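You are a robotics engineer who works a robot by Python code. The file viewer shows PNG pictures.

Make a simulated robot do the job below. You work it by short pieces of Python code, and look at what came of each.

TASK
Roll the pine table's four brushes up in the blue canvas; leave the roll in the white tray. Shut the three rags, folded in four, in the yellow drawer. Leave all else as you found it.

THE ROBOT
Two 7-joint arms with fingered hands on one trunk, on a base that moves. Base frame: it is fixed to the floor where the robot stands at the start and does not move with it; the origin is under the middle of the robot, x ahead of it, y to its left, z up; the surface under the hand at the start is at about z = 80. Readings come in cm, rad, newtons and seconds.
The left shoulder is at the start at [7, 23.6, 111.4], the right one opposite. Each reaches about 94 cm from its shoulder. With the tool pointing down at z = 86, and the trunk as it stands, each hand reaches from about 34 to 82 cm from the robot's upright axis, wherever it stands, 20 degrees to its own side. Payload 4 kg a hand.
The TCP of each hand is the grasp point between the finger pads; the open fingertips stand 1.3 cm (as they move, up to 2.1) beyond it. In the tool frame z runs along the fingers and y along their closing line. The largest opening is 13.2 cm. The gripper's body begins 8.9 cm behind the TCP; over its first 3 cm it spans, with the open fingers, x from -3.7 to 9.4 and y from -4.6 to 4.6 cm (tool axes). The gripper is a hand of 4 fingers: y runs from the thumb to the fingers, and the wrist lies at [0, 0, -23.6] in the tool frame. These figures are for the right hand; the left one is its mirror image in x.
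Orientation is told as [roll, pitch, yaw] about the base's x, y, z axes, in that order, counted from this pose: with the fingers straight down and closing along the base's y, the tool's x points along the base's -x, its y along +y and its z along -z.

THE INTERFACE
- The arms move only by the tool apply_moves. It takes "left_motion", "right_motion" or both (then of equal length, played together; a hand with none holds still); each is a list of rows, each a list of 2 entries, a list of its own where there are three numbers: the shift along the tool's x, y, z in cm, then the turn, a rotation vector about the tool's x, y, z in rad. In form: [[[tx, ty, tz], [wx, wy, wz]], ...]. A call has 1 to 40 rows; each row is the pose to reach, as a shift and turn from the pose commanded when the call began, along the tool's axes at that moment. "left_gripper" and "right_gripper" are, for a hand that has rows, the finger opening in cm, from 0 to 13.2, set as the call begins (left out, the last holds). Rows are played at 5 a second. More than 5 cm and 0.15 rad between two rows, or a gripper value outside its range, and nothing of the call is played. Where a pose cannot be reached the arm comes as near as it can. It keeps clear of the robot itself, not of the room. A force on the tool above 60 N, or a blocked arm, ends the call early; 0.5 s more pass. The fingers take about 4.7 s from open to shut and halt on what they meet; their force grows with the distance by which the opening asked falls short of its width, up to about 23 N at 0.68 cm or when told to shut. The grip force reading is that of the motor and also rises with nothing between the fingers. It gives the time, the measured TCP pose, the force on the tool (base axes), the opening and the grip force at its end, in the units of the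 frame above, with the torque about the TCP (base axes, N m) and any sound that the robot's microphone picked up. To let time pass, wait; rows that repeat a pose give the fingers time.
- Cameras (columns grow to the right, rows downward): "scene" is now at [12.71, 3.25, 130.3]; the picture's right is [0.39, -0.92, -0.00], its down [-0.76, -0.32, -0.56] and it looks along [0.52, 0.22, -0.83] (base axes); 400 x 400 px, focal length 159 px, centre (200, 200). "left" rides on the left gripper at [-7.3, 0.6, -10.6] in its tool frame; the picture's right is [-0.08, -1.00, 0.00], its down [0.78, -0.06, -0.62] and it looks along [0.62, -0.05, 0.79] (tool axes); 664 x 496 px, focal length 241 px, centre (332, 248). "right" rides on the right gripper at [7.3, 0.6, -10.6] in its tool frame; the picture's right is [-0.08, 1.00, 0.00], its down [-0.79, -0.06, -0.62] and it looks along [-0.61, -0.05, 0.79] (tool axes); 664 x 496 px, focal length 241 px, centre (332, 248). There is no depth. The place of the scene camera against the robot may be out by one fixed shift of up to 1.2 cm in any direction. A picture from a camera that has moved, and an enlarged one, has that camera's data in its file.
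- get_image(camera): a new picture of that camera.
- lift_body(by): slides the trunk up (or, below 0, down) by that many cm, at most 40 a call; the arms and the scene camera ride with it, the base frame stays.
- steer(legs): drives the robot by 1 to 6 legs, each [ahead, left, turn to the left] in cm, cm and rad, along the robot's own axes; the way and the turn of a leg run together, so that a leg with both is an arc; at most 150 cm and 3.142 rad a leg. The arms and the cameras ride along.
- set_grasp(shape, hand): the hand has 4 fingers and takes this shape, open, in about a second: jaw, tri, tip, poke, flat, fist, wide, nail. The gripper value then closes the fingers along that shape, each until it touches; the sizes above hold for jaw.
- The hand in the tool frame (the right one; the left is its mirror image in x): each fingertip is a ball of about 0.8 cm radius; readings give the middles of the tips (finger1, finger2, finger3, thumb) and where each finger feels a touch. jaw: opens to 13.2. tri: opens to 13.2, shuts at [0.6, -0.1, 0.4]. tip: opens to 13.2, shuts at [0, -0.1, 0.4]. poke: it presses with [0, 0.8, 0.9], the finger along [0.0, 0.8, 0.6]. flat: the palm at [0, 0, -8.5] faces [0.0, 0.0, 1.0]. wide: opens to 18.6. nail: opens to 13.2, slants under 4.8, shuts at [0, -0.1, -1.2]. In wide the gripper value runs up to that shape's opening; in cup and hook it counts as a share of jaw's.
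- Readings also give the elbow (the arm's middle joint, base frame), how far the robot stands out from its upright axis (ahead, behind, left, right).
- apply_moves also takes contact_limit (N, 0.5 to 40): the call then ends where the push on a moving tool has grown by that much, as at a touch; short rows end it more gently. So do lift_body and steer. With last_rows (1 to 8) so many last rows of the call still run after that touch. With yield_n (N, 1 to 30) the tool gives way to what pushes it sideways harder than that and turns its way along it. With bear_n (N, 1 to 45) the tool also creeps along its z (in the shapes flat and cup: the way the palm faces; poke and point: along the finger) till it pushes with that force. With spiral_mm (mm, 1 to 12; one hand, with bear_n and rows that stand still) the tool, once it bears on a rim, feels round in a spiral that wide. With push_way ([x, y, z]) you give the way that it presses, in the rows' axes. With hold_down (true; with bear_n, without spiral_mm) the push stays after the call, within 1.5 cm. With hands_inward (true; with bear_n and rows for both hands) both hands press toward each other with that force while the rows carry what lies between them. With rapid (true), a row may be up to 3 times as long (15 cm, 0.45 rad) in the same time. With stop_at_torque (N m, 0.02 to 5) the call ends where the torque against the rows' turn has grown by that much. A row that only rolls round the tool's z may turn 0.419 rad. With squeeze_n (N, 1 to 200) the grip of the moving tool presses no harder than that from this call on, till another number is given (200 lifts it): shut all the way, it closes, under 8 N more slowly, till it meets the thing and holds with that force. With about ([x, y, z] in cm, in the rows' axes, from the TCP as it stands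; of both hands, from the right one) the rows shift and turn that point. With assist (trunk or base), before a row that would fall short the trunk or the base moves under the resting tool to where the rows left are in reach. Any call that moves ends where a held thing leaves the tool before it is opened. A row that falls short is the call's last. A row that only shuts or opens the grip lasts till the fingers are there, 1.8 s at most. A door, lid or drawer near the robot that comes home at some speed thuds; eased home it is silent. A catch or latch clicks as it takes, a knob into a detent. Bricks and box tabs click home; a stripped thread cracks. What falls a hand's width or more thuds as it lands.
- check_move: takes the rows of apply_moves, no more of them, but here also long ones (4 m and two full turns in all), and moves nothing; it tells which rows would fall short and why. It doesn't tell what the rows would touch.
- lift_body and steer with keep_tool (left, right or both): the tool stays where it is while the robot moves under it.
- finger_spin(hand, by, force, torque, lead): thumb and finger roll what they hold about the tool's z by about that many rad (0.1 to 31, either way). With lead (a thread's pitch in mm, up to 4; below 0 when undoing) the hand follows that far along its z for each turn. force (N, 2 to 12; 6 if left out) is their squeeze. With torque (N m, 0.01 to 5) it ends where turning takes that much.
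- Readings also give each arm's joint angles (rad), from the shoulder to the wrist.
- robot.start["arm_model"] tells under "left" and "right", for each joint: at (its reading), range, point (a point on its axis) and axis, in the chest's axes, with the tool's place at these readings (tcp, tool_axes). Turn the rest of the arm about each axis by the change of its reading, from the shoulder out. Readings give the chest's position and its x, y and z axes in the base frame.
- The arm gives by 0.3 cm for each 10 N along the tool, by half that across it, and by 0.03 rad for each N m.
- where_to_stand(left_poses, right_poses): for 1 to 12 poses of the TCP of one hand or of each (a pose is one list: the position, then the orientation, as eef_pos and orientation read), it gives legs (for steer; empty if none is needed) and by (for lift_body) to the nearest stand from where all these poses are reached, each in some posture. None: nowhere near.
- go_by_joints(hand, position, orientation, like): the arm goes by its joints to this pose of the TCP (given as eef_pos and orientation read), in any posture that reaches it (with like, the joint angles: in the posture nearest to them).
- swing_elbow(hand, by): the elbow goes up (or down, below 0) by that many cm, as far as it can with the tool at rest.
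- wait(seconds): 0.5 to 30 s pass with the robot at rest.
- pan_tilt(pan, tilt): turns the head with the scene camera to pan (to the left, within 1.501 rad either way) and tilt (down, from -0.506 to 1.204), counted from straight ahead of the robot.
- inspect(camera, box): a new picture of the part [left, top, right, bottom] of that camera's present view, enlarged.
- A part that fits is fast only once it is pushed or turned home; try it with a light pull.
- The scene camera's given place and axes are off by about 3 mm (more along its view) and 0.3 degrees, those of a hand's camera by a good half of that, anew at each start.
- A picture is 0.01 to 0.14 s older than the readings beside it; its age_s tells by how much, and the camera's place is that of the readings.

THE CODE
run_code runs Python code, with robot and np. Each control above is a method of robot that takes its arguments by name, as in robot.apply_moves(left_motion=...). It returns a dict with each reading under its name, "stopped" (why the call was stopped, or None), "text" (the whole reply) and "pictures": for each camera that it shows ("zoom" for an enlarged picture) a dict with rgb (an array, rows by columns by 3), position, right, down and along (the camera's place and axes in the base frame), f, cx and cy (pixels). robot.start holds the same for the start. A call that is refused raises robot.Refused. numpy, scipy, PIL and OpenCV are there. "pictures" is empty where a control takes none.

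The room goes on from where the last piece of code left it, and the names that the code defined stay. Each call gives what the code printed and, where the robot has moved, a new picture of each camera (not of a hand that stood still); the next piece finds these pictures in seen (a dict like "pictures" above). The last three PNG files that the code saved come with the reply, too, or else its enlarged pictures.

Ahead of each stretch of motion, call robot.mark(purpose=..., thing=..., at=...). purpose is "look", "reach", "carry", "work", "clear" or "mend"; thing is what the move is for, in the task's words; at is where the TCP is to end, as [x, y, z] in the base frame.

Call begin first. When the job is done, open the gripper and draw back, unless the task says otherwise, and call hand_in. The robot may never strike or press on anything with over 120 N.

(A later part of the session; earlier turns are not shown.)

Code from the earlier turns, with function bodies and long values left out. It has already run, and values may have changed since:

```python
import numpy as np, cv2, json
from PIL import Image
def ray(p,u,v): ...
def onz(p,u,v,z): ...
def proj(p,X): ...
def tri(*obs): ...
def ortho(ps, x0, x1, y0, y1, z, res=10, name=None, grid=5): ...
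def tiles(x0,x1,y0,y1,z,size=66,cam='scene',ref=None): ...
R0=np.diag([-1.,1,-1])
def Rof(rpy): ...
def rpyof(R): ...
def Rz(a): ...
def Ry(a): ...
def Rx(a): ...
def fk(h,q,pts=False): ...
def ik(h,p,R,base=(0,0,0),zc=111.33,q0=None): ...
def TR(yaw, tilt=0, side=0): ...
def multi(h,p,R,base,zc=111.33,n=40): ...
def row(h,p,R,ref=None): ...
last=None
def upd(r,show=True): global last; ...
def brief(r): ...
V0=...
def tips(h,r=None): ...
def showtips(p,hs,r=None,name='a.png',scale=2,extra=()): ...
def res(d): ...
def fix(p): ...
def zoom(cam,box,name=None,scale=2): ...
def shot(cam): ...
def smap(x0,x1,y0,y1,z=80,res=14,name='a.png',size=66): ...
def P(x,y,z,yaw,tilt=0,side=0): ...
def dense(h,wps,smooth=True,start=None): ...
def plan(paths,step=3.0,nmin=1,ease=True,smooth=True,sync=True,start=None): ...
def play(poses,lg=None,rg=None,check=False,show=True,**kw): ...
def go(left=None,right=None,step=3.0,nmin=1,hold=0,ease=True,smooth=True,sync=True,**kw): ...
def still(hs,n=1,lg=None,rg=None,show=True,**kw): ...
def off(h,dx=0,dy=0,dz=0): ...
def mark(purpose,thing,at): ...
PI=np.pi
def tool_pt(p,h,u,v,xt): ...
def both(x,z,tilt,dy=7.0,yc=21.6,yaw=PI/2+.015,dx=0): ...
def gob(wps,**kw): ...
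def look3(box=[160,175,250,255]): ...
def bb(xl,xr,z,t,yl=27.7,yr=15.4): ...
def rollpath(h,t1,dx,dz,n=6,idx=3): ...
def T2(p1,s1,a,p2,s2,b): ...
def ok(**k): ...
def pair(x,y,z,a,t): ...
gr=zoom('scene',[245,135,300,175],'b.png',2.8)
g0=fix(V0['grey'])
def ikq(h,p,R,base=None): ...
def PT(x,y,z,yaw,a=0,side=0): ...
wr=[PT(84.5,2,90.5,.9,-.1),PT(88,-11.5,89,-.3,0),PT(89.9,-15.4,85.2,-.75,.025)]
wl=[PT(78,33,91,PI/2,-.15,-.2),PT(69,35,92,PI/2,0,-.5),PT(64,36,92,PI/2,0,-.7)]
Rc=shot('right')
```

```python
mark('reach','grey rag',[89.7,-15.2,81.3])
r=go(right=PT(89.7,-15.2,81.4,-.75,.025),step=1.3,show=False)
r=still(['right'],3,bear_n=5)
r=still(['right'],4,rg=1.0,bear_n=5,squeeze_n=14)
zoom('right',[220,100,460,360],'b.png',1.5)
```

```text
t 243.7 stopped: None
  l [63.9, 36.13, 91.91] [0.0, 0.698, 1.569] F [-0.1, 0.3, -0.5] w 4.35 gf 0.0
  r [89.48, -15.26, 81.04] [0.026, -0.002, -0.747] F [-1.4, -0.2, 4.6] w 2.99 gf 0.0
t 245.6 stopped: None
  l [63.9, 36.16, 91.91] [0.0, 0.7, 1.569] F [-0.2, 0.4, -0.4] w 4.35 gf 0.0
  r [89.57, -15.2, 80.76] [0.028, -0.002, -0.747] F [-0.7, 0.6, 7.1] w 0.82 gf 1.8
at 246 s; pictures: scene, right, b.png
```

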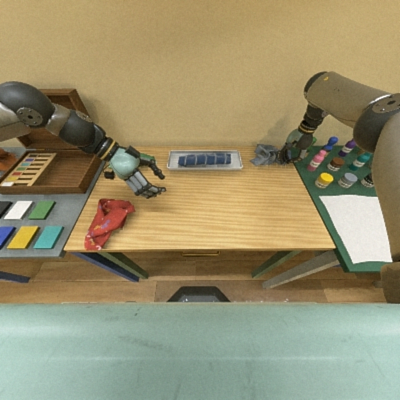

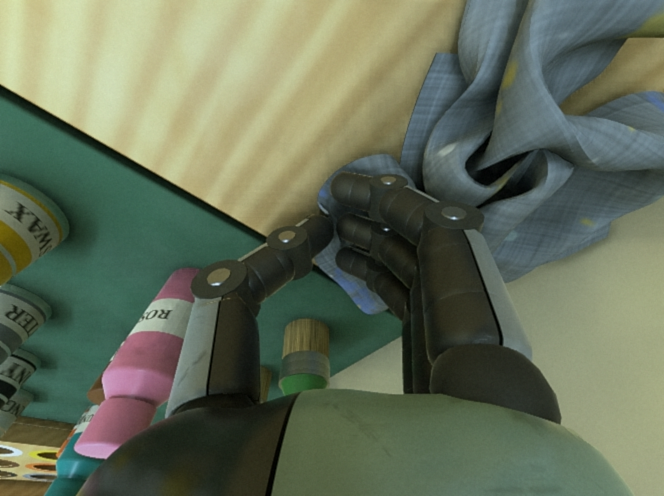

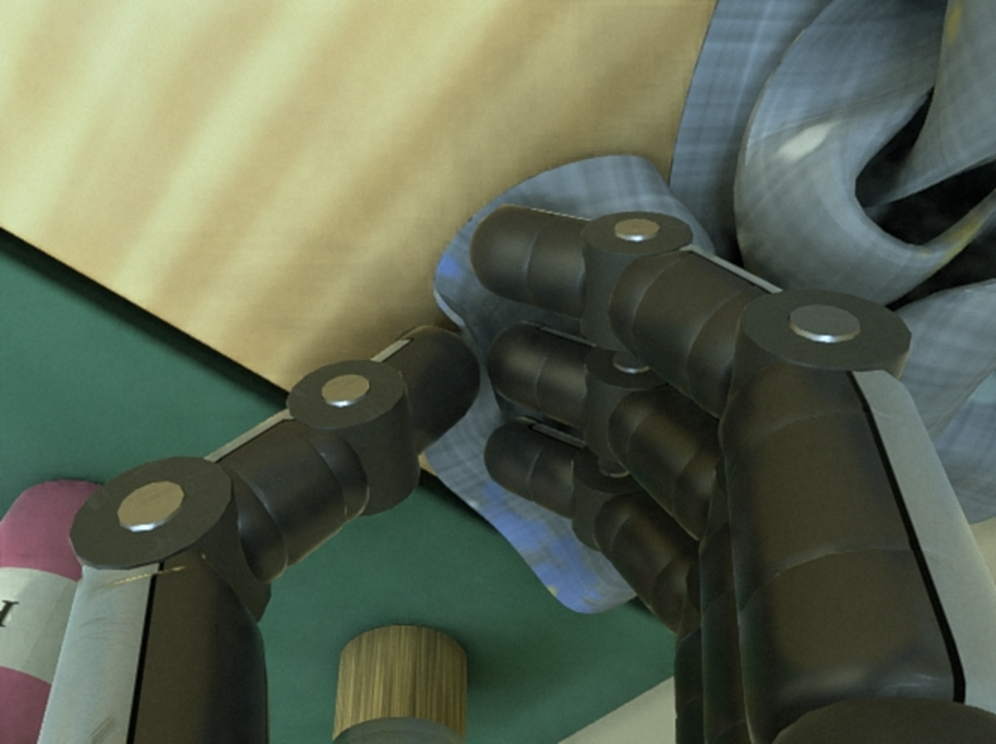

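```python
r=go(right=off('right',dz=.15),nmin=3,ease=False,rg=0,squeeze_n=14,show=False)
mark('carry','grey rag',[88,-13,87])
r=go(right=PT(88.5,-13.8,86.5,-.7,0),step=1.6,ease=False)
zoom('right',[220,100,460,360],'b.png',1.5);zoom('scene',[245,120,320,180],'a.png',2.5);
```

```text
t 248.1 stopped: None
  l [63.9, 36.09, 91.95] [0.0, 0.698, 1.569] F [-0.1, 0.6, -0.3] w 4.35 gf 0.1
  r [88.54, -13.86, 86.33] [-0.005, 0.004, -0.707] F [-0.1, 0.0, -0.6] w 0.0 gf 14.0
at 248 s; pictures: scene, right, b.png, a.png
```

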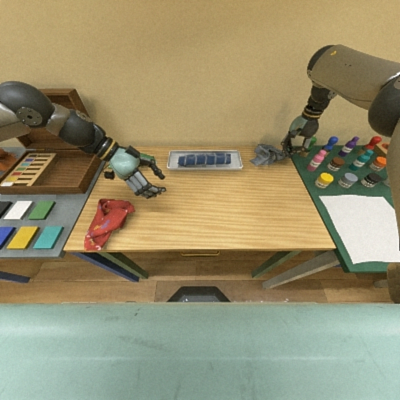

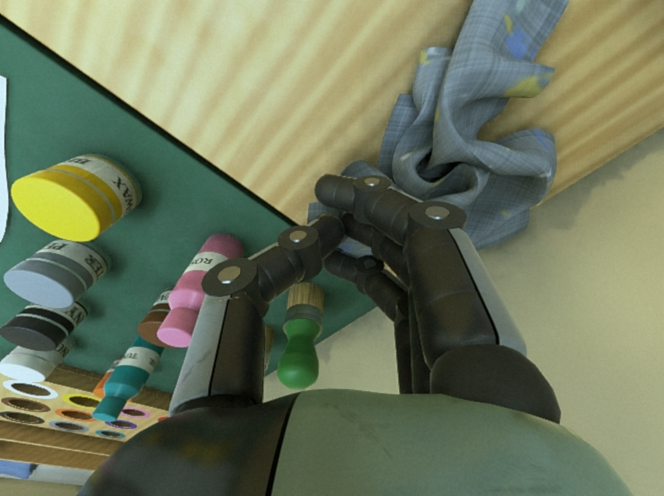

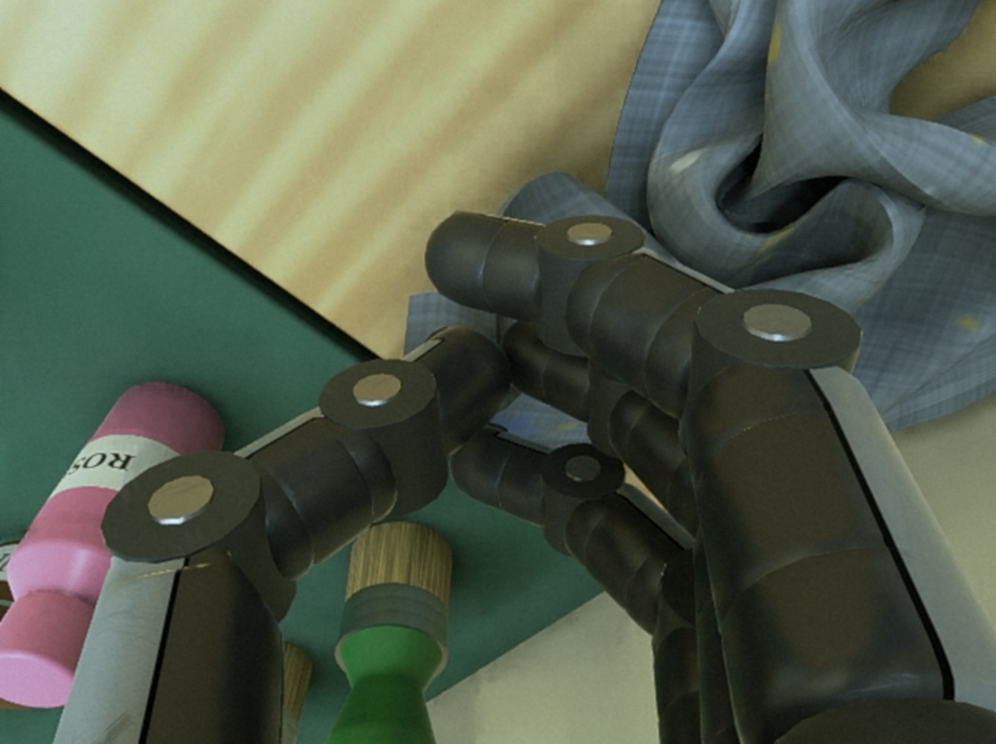

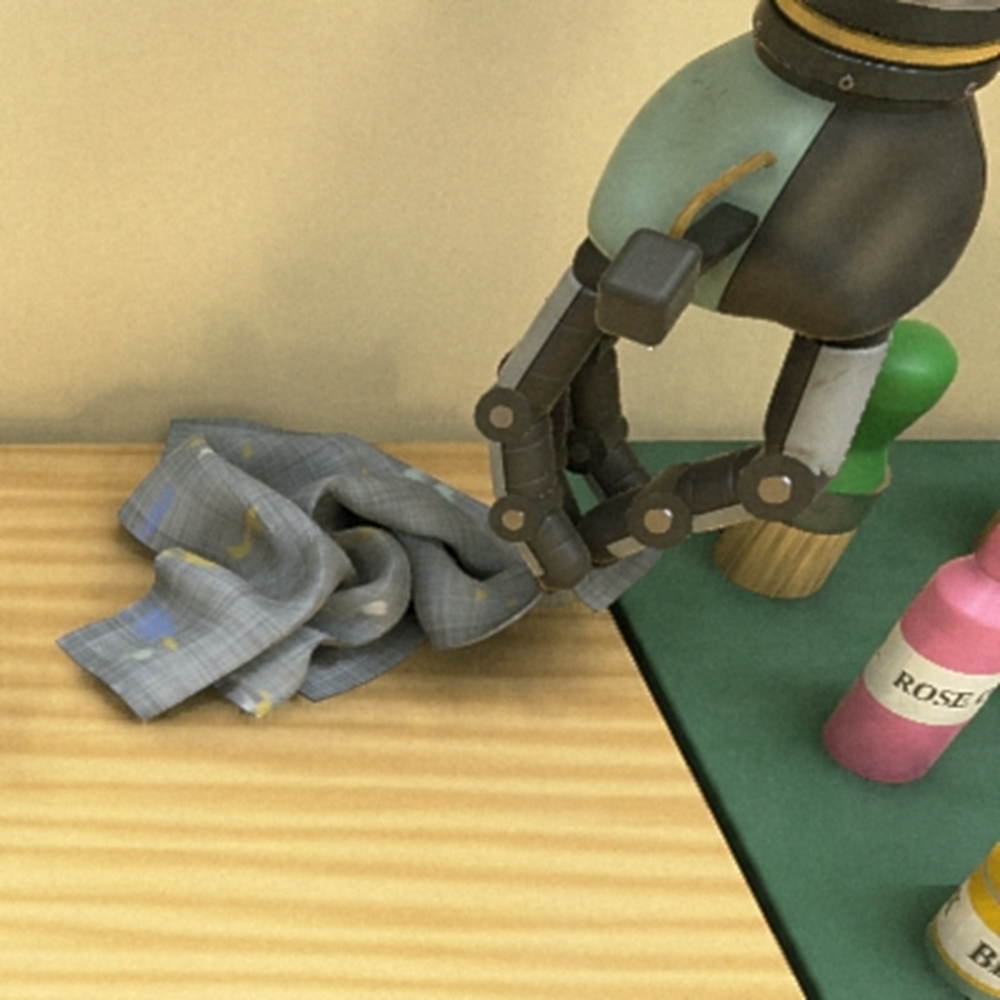

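```python
mark('carry','grey rag',[66,3,113])
wr=[PT(85,-11,97,-.3,0),PT(76,-5,108,.6,0),PT(66,3,113,PI/2,0)]
if ok(right=wr): r=go(right=wr,step=3.2,hold=3)
print(r['right_joint angles'])
ps=zoom('scene',[220,70,340,230],'a.png',3);pl=zoom('left',[260,200,420,400],'b.png',1.8)
```

```text
t 249.4 stopped: stopped in row 4 (right hand): the held thing left the tool; the commanded pose is now the measured one
  l [63.99, 36.06, 91.92] [0.002, 0.698, 1.569] F [0.1, 0.2, -0.3] w 4.35 gf 0.1
  r [86.18, -11.98, 93.74] [-0.002, 0.0, -0.435] F [-0.2, 0.1, -0.7] w 0.0 gf 3.0
   | stopped in row 4 (right hand): the held thing left the tool; the commanded pose is now the measured one
[2.079, 0.428, -2.416, 0.904, -1.384, 0.73, 0.829]
at 249 s; pictures: scene, right, a.png, b.png
```

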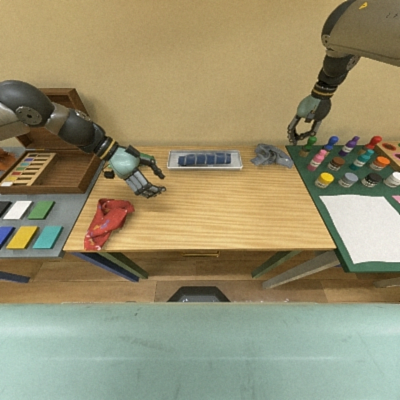

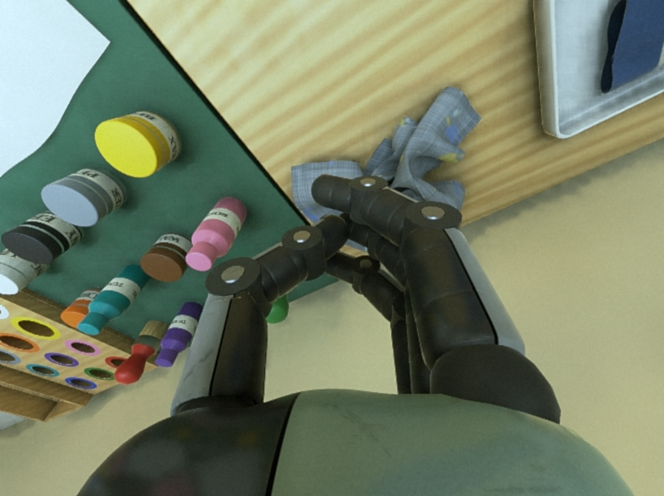

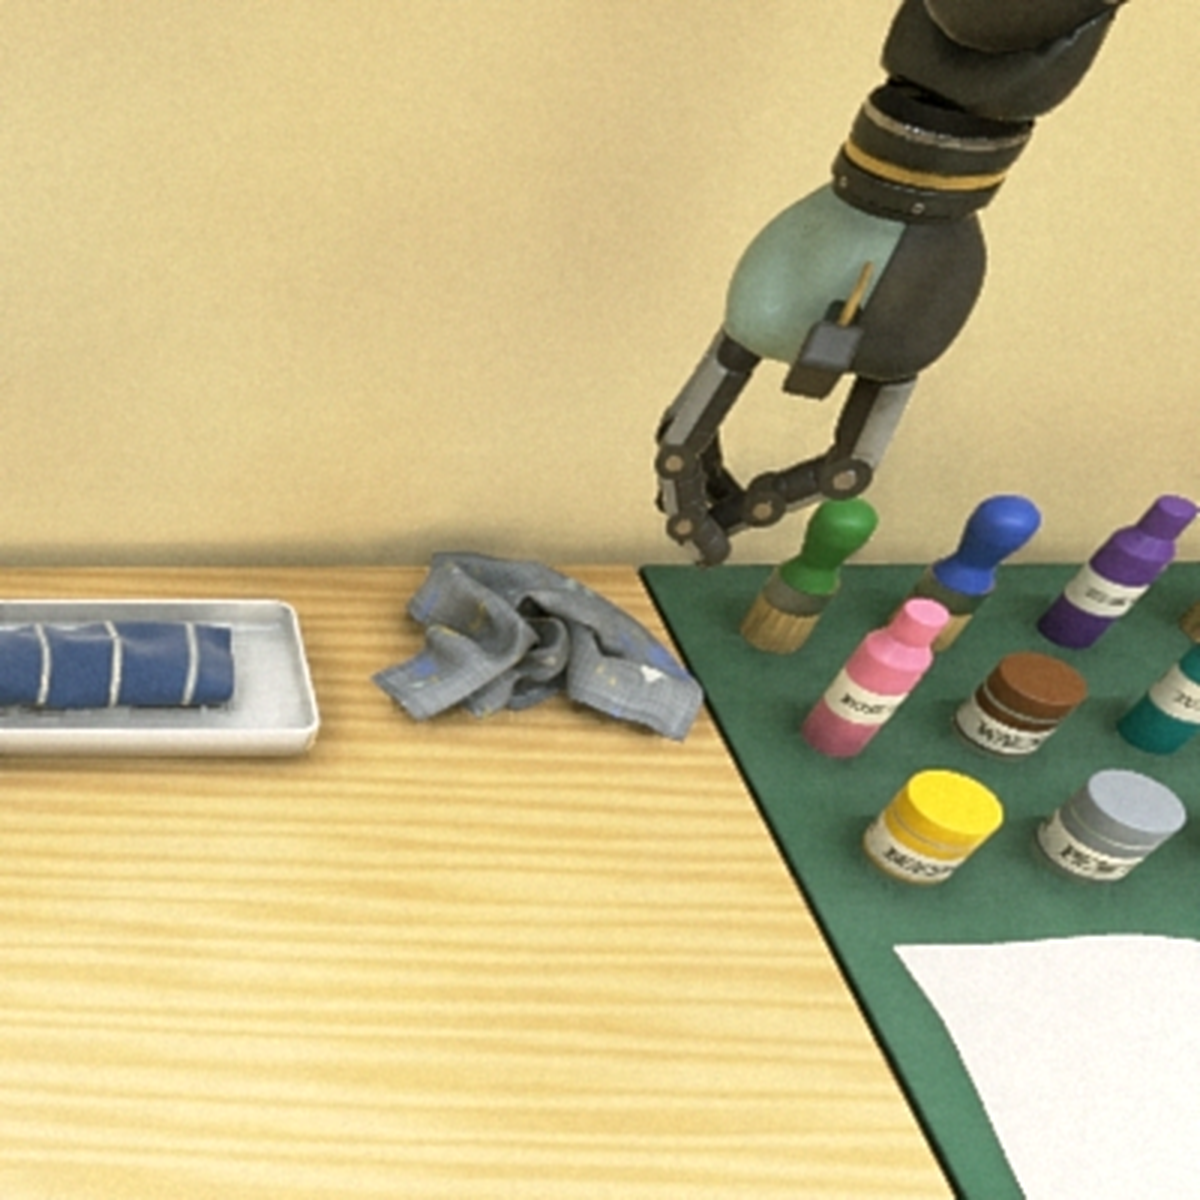

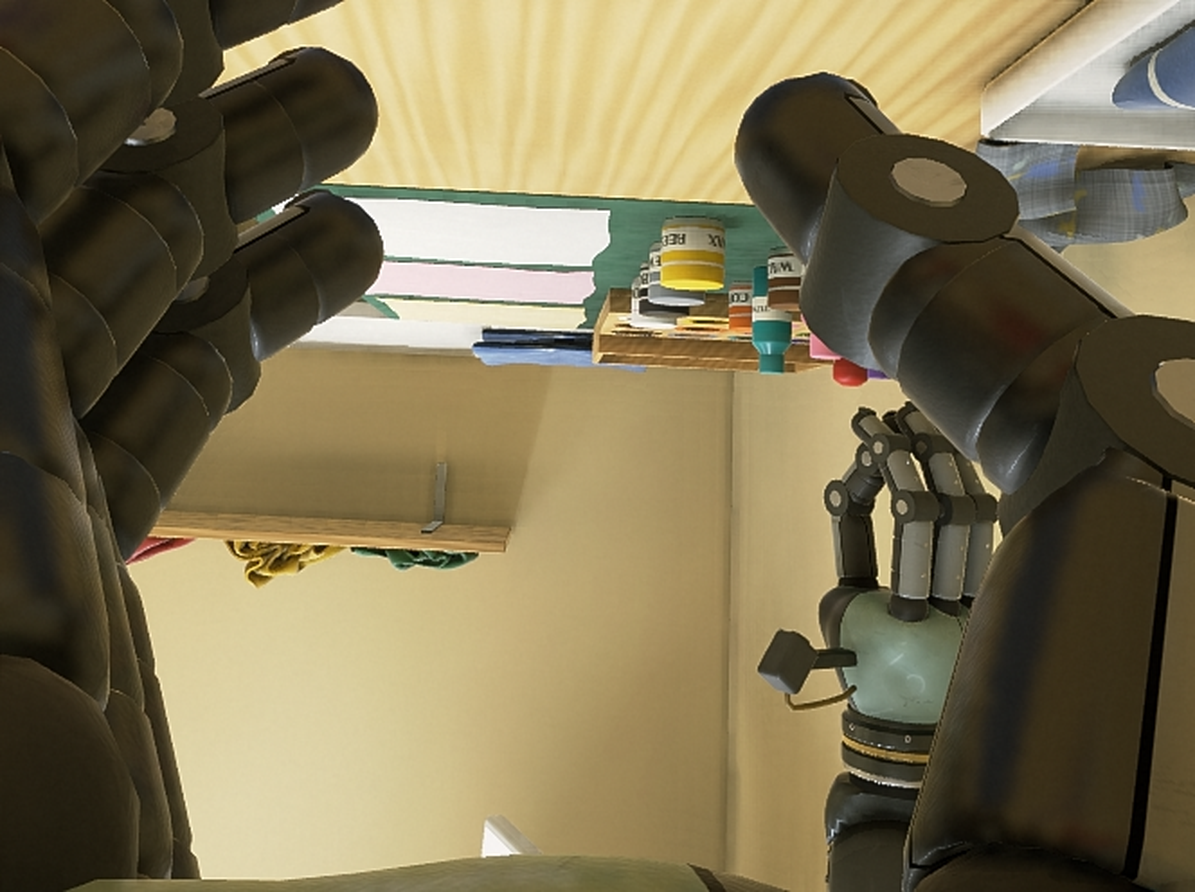

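```python
ps=zoom('scene',[262,140,302,175],'a.png',2.4);pr=zoom('right',[270,130,400,230],'b.png',1.5)
p0=robot.start['pictures']['scene'];Image.fromarray(p0['rgb'][70:150,0:110]).resize((990,720),Image.LANCZOS).save('c.png')
```

```text
at 249 s; pictures: a.png, b.png, c.png
```

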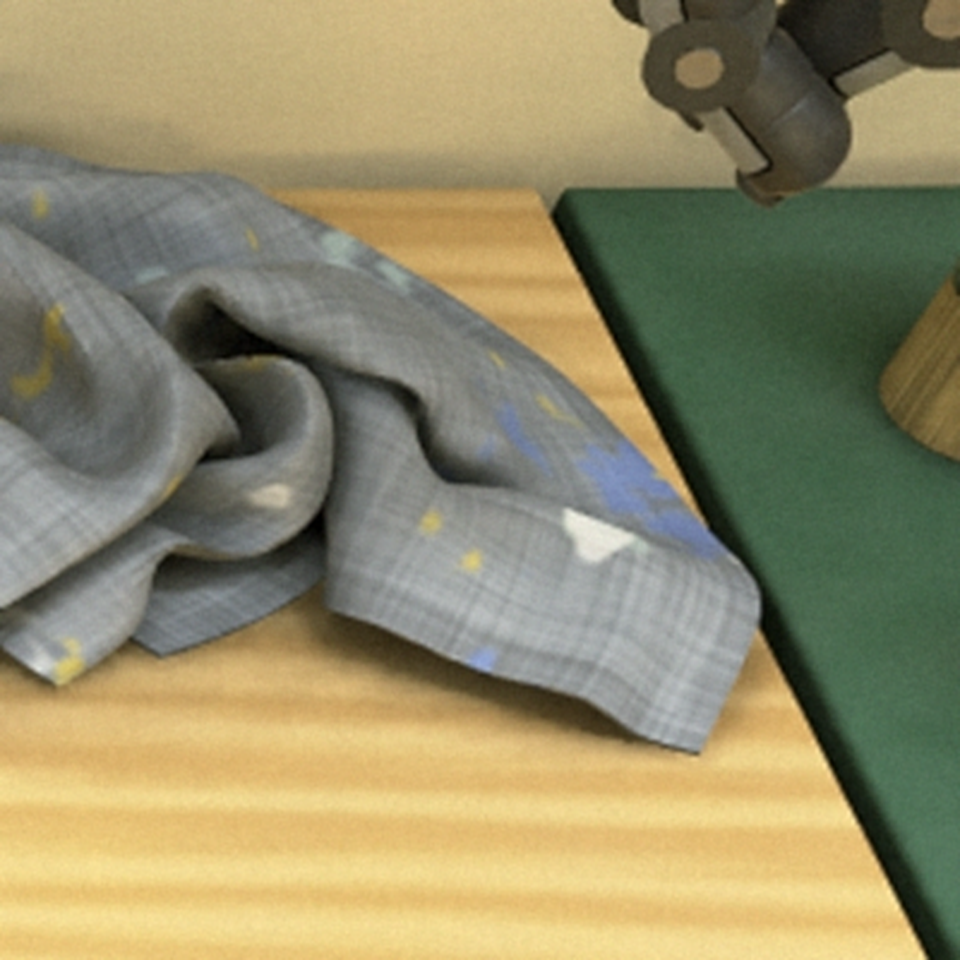

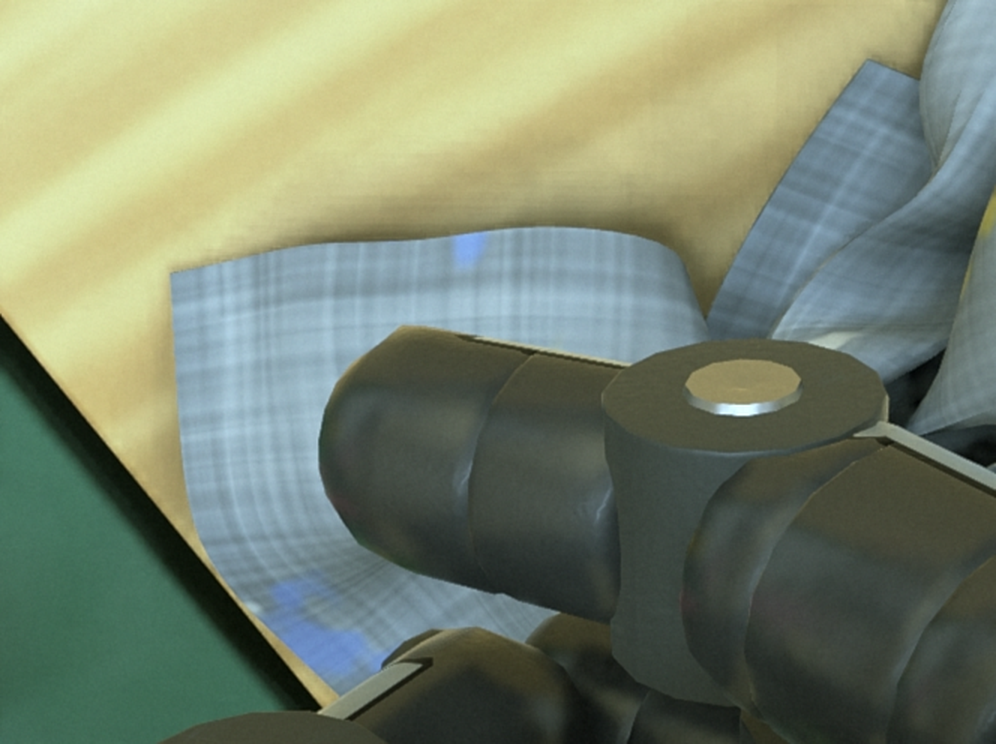

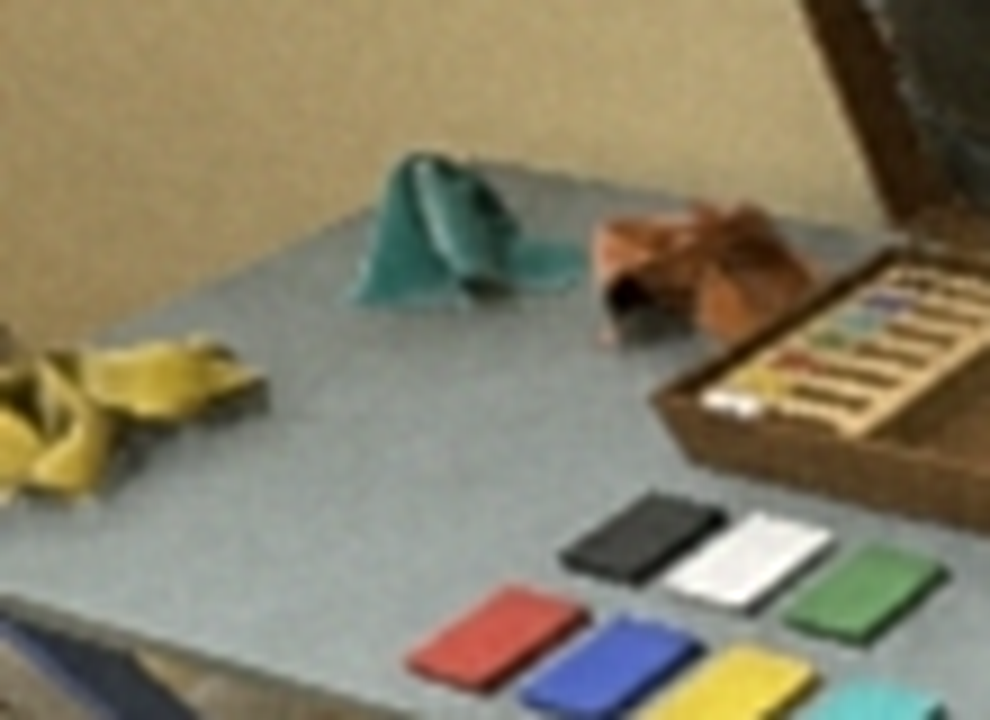

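```python
s=shot('scene');Image.fromarray(s['rgb']).resize((1000,1000),Image.BICUBIC).save('a.png')
Image.fromarray(ps['rgb']).resize((int(ps['rgb'].shape[1]*2.4),int(ps['rgb'].shape[0]*2.4)),Image.BICUBIC).save('b.png')
Image.fromarray(pr['rgb']).resize((int(pr['rgb'].shape[1]*1.5),int(pr['rgb'].shape[0]*1.5)),Image.BICUBIC).save('c.png')
for a,b in [((699,752),(171,273)),((483,660),(470,238)),((329,608),(662,243))]:
    print(T2(ps,2.4,a,pr,1.5,b))
```

```text
(array([ 85.17, -16.27,  80.35]), 0.05)
(array([ 86.51, -12.33,  81.22]), 0.01)
(array([ 87.96, -10.08,  80.98]), 0.17)
at 249 s; pictures: a.png, b.png, c.png
```

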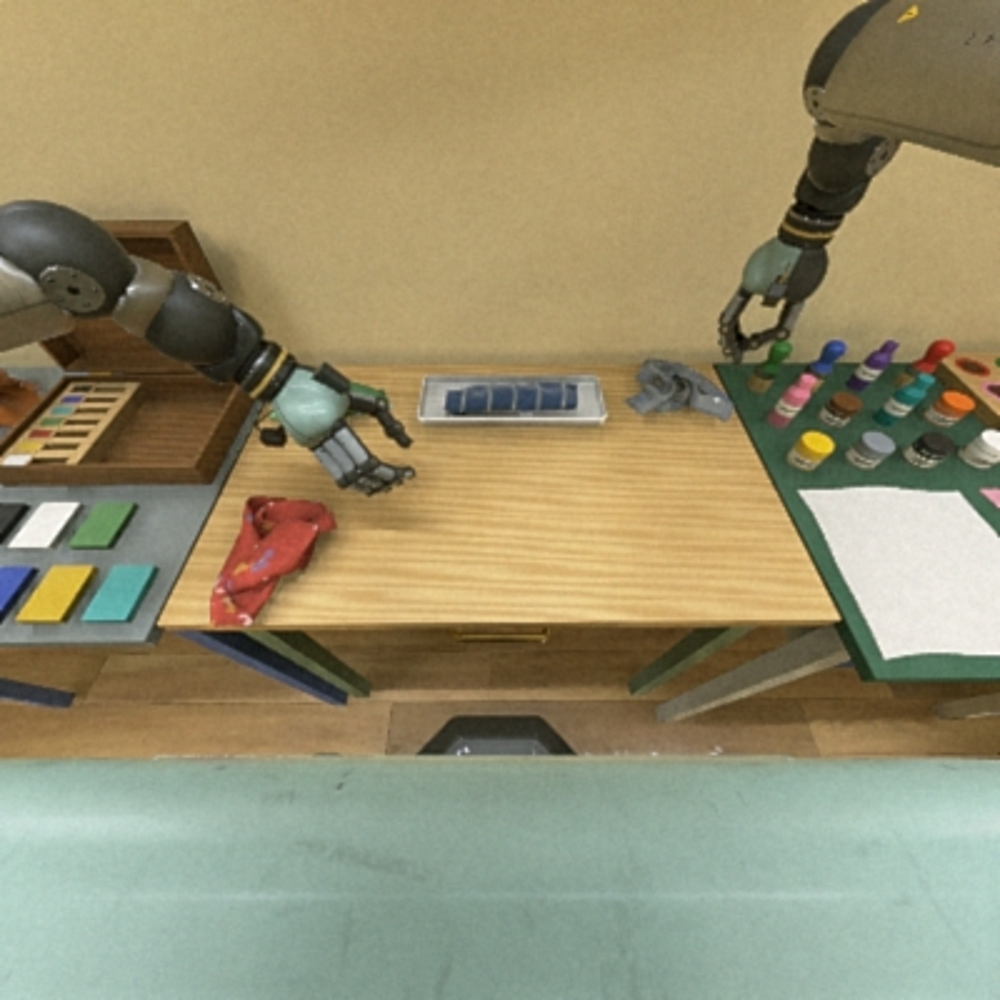

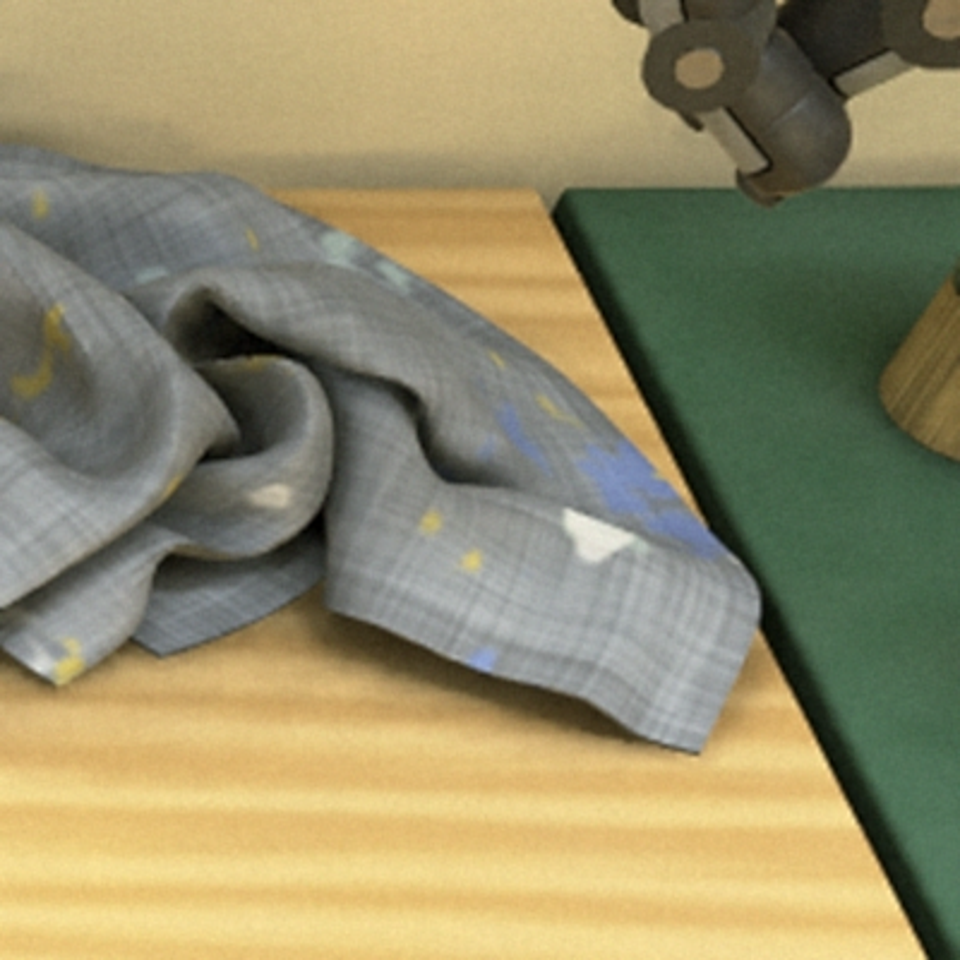

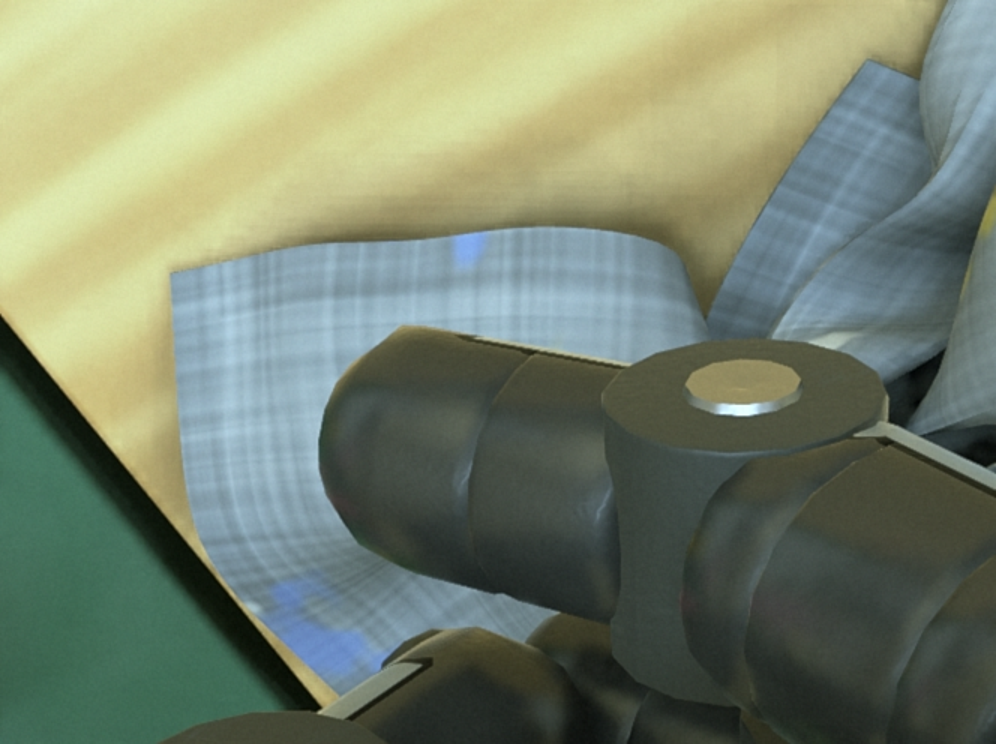

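```python
def hem(p1,s1,pts,p2,s2,poly):
    poly=np.array(poly,float);d=np.r_[0,np.cumsum(np.linalg.norm(np.diff(poly,axis=0),axis=1))]
    t=np.linspace(0,d[-1],200);q=np.stack([np.interp(t,d,poly[:,k]) for k in(0,1)],1)
    for a in pts:
        r=[tri((p1,a[0]/s1,a[1]/s1),(p2,b[0]/s2,b[1]/s2)) for b in q]
        i=int(np.argmin([x[1][0] for x in r]));print(a,q[i].round(),r[i][0].round(2),round(float(r[i][1][0]),2))
hem(ps,2.4,[(730,685),(760,620),(748,572),(715,530)],pr,1.5,[(171,273),(177,400),(190,510),(215,570),(270,640),(335,700)])
for yaw in (-1.57,-1.3,-1.1,1.27,1.57,1.8,2.04):
    print(yaw,[ikq('right',*P(x,y,z,yaw))for x,y,z in[(87.3,-15,81.1),(70,5,110),(56,-5,82)]])
print(last['right_joint_pos'] if 'right_joint_pos' in last else [k for k in last])
print([j['range'] for j in robot.start['arm_model']['right']['joints']] if 'joints' in robot.start['arm_model']['right'] else robot.start['arm_model']['right'])
```

```text
(730, 685) [190. 509.] [ 88.7  -18.61  78.83] 0.01
(760, 620) [190. 509.] [ 87.85 -17.73  81.22] 0.08
(748, 572) [222. 579.] [ 88.94 -17.82  81.41] 0.0
(715, 530) [285. 654.] [ 90.65 -17.89  80.97] 0.0
-1.57 [(0.0, array([ 1.73,  0.49, -2.09,  0.68, -1.4 ,  0.43,  1.8 ])), (0.0, array([ 2.6 ,  0.41, -2.25,  1.61, -1.43,  0.9 ,  2.55])), (0.0, array([ 2.17,  1.08, -2.22,  2.4 , -1.31,  0.11,  2.86]))]
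-1.3 [(0.0, array([ 1.75,  0.49, -2.14,  0.7 , -1.37,  0.47,  1.56])), (0.0, array([ 2.6 ,  0.41, -2.25,  1.61, -1.43,  0.9 ,  2.28])), (0.0, array([ 2.19,  1.07, -2.24,  2.4 , -1.29,  0.12,  2.59]))]
-1.1 [(0.0, array([ 1.76,  0.49, -2.18,  0.72, -1.34,  0.5 ,  1.39])), (0.0, array([ 2.6 ,  0.41, -2.25,  1.61, -1.43,  0.9 ,  2.08])), (0.0, array([ 2.19,  1.07, -2.24,  2.4 , -1.29,  0.12,  2.39]))]
1.27 [(0.0, array([ 1.89,  0.46, -2.53,  0.9 , -1.07,  0.71, -0.74])), (0.0, array([ 2.6 ,  0.41, -2.25,  1.61, -1.43,  0.9 , -0.29])), (0.0, array([ 2.25,  1.05, -2.31,  2.4 , -1.25,  0.12,  0.03]))]
1.57 [(0.0, array([ 1.89,  0.46, -2.53,  0.9 , -1.07,  0.71, -1.04])), (0.0, array([ 2.6 ,  0.41, -2.25,  1.61, -1.43,  0.9 , -0.59])), (0.0, array([ 2.26,  1.04, -2.32,  2.4 , -1.24,  0.12, -0.27]))]
1.8 [(0.0, array([ 1.89,  0.46, -2.53,  0.9 , -1.07,  0.71, -1.27])), (0.0, array([ 2.63,  0.39, -2.31,  1.63, -1.36,  0.94, -0.8 ])), (0.0, array([ 2.26,  1.04, -2.33,  2.4 , -1.24,  0.12, -0.5 ]))]
2.04 [(0.0, array([ 1.89,  0.46, -2.53,  0.9 , -1.07,  0.71, -1.51])), (0.0, array([ 2.67,  0.37, -2.36,  1.64, -1.29,  0.97, -1.01])), (0.0, array([ 2.27,  1.04, -2.34,  2.4 , -1.23,  0.12, -0.74]))]
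['stopped', 'text', 'time', 'left_eef_pos', 'left_orientation', 'left_force', 'left_wrist_torque', 'left_grip_width', 'left_gripper_force', 'left_shape', 'left_fingertips', 'left_joint angles', 'left_elbow', 'right_eef_pos', 'right_orientation', 'right_force', 'right_wrist_torque', 'right_grip_width', 'right_gripper_force', 'right_shape', 'right_fingertips', 'right_joint angles', 'right_elbow', "right joints allow a turn about the tool's z of", 'trunk travel left (down, up)', 'robot x, y, heading', 'stands out', 'chest position', 'chest axes', 'head pan, tilt', 'stopped in row 4 (right hand)', 'pictures']
{'at': [1.98444, 0.25988, -2.06176, 1.49069, -1.22452, 0.43162, 1.20532], 'range': [[-1.15192, 2.96706], [-0.40143, 2.56563], [-2.56563, 2.56563], [0.03491, 2.51327], [-1.46608, 1.46608], [-2.00713, 2.00713], [-3.00197, 3.00197]], 'point': [[6.58, -16.37, 0.03], [6.58, -23.69, 0.02], [15.79, -26.37, 4.1], [38.52, -29.96, 12.56], [54.29, -7.74, 5.3], [57.36, -8.89, -1.83], [57.35, -8.87, -7.33]], 'axis': [[0.0, -1.0, -0.0013], [0.4053, 0.0011, -0.9142], [0.8835, -0.2574, 0.3914], [-0.2467, 0.4546, 0.8559], [0.8488, -0.3249, 0.4172], [0.3562, 0.9344, 0.0029], [-0.0001, 0.0032, -1.0]], 'slides': [False, False, False, False, False, False, False], 'tcp': [57.35, -8.81, -25.47], 'tool_axes': [[-1.0, -0.0013, 0.0001], [-0.0013, 1.0, 0.0032], [-0.0001, 0.0032, -1.0]]}
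at 249 s; pictures: none, as the robot has not moved
```

```python
tg=PT(87.9,-15.1,83.6,1.88,0.03,-0.03)
w=[PT(87.2,-13.6,91.5,1.3,0.02,-0.03),PT(87.7,-14.7,87.5,1.88,0.03,-0.03),tg]
if ok(right=w):
    mark('reach','grey rag',[87.9,-15.1,81.1])
    go(right=w,rg=5.2)
print(tips('right').round(1))
pr=zoom('right',[0,0,664,496],'b.png',1.5)
s=shot('scene');c=proj(s,[88,-18,86]);ps=zoom('scene',[int(c[0]-35),int(c[1]-35),int(c[0]+35),int(c[1]+35)],'a.png',2.4)
```

```text
t 255.1 stopped: None
  l [63.91, 36.08, 91.96] [0.0, 0.698, 1.569] F [0.2, 0.4, -0.3] w 4.35 gf 0.0
  r [87.91, -15.06, 83.62] [0.031, 0.031, 1.883] F [0.0, 0.3, -0.3] w 5.13 gf 0.0
[[ 85.4 -18.3  83.2]
 [ 84.7 -16.1  83.1]
 [ 84.  -13.9  83.1]
 [ 91.4 -14.   83.1]]
at 255 s; pictures: scene, right, b.png, a.png
```

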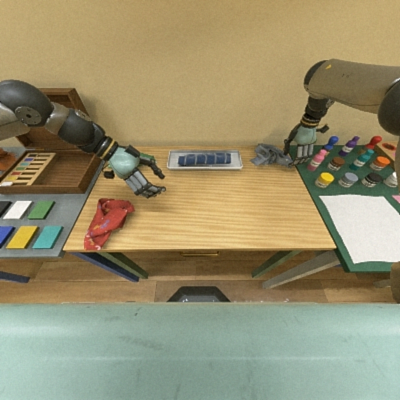

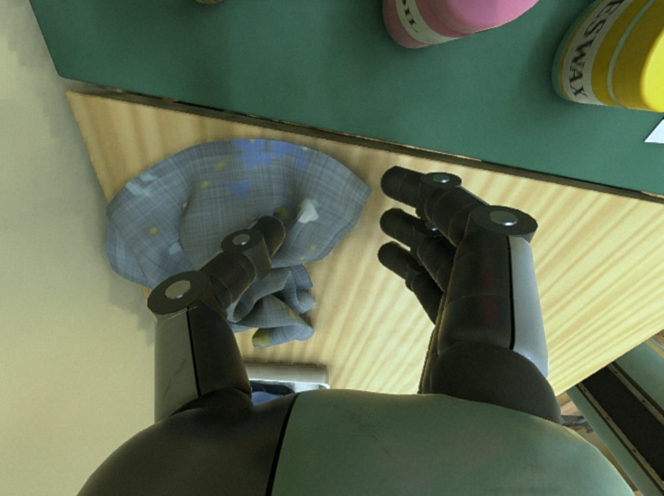

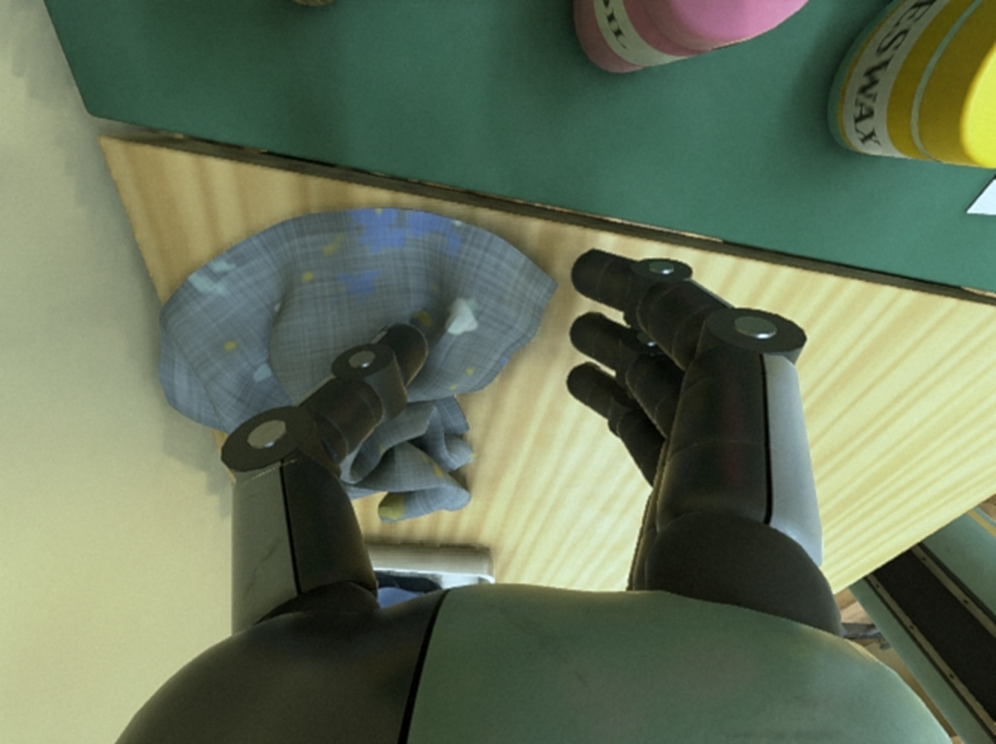

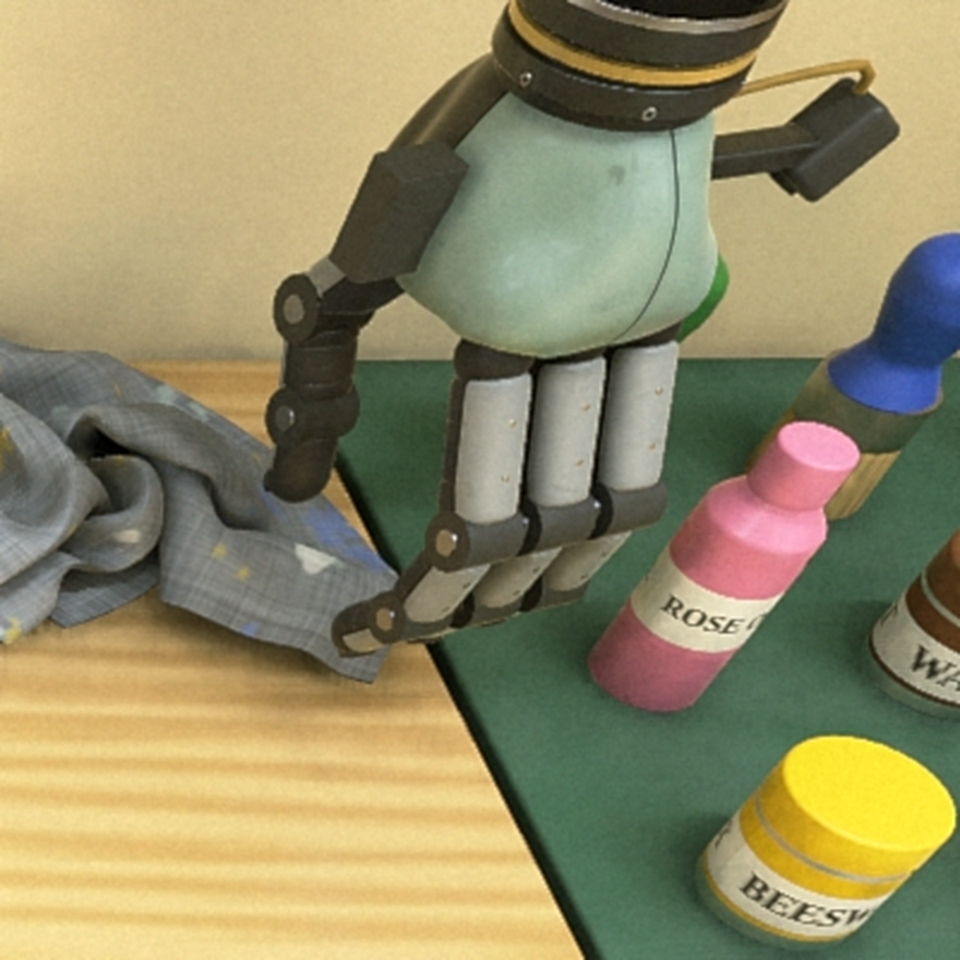

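```python
go(right=PT(87.9,-15.1,81.2,1.88,0.03,-0.015),step=1.2,contact_limit=5)
still(['right'],n=10,rg=1.2,bear_n=4)
print(tips('right').round(1))
pr=zoom('right',[170,90,450,300],'b.png',1.5)
s=shot('scene');c=proj(s,[88,-15,82]);ps=zoom('scene',[int(c[0]-22),int(c[1]-22),int(c[0]+22),int(c[1]+22)],'a.png',2.4)
```

```text
t 256.6 stopped: None
  l [63.92, 36.06, 91.95] [0.0, 0.698, 1.569] F [0.0, 0.2, -0.4] w 4.35 gf 0.1
  r [87.89, -15.14, 81.17] [0.03, 0.014, 1.875] F [0.1, 0.3, -0.5] w 5.13 gf 0.1
t 260.6 stopped: None
  l [63.9, 36.1, 91.95] [0.0, 0.698, 1.569] F [0.1, 0.3, -0.4] w 4.35 gf 0.1
  r [87.94, -15.13, 80.88] [0.028, 0.016, 1.875] F [-0.7, -0.2, 3.1] w 0.92 gf 1.0
[[ 87.6 -17.6  80.5]
 [ 87.  -15.4  80.5]
 [ 86.3 -13.3  80.4]
 [ 89.1 -14.8  80.6]]
at 261 s; pictures: scene, right, b.png, a.png
```

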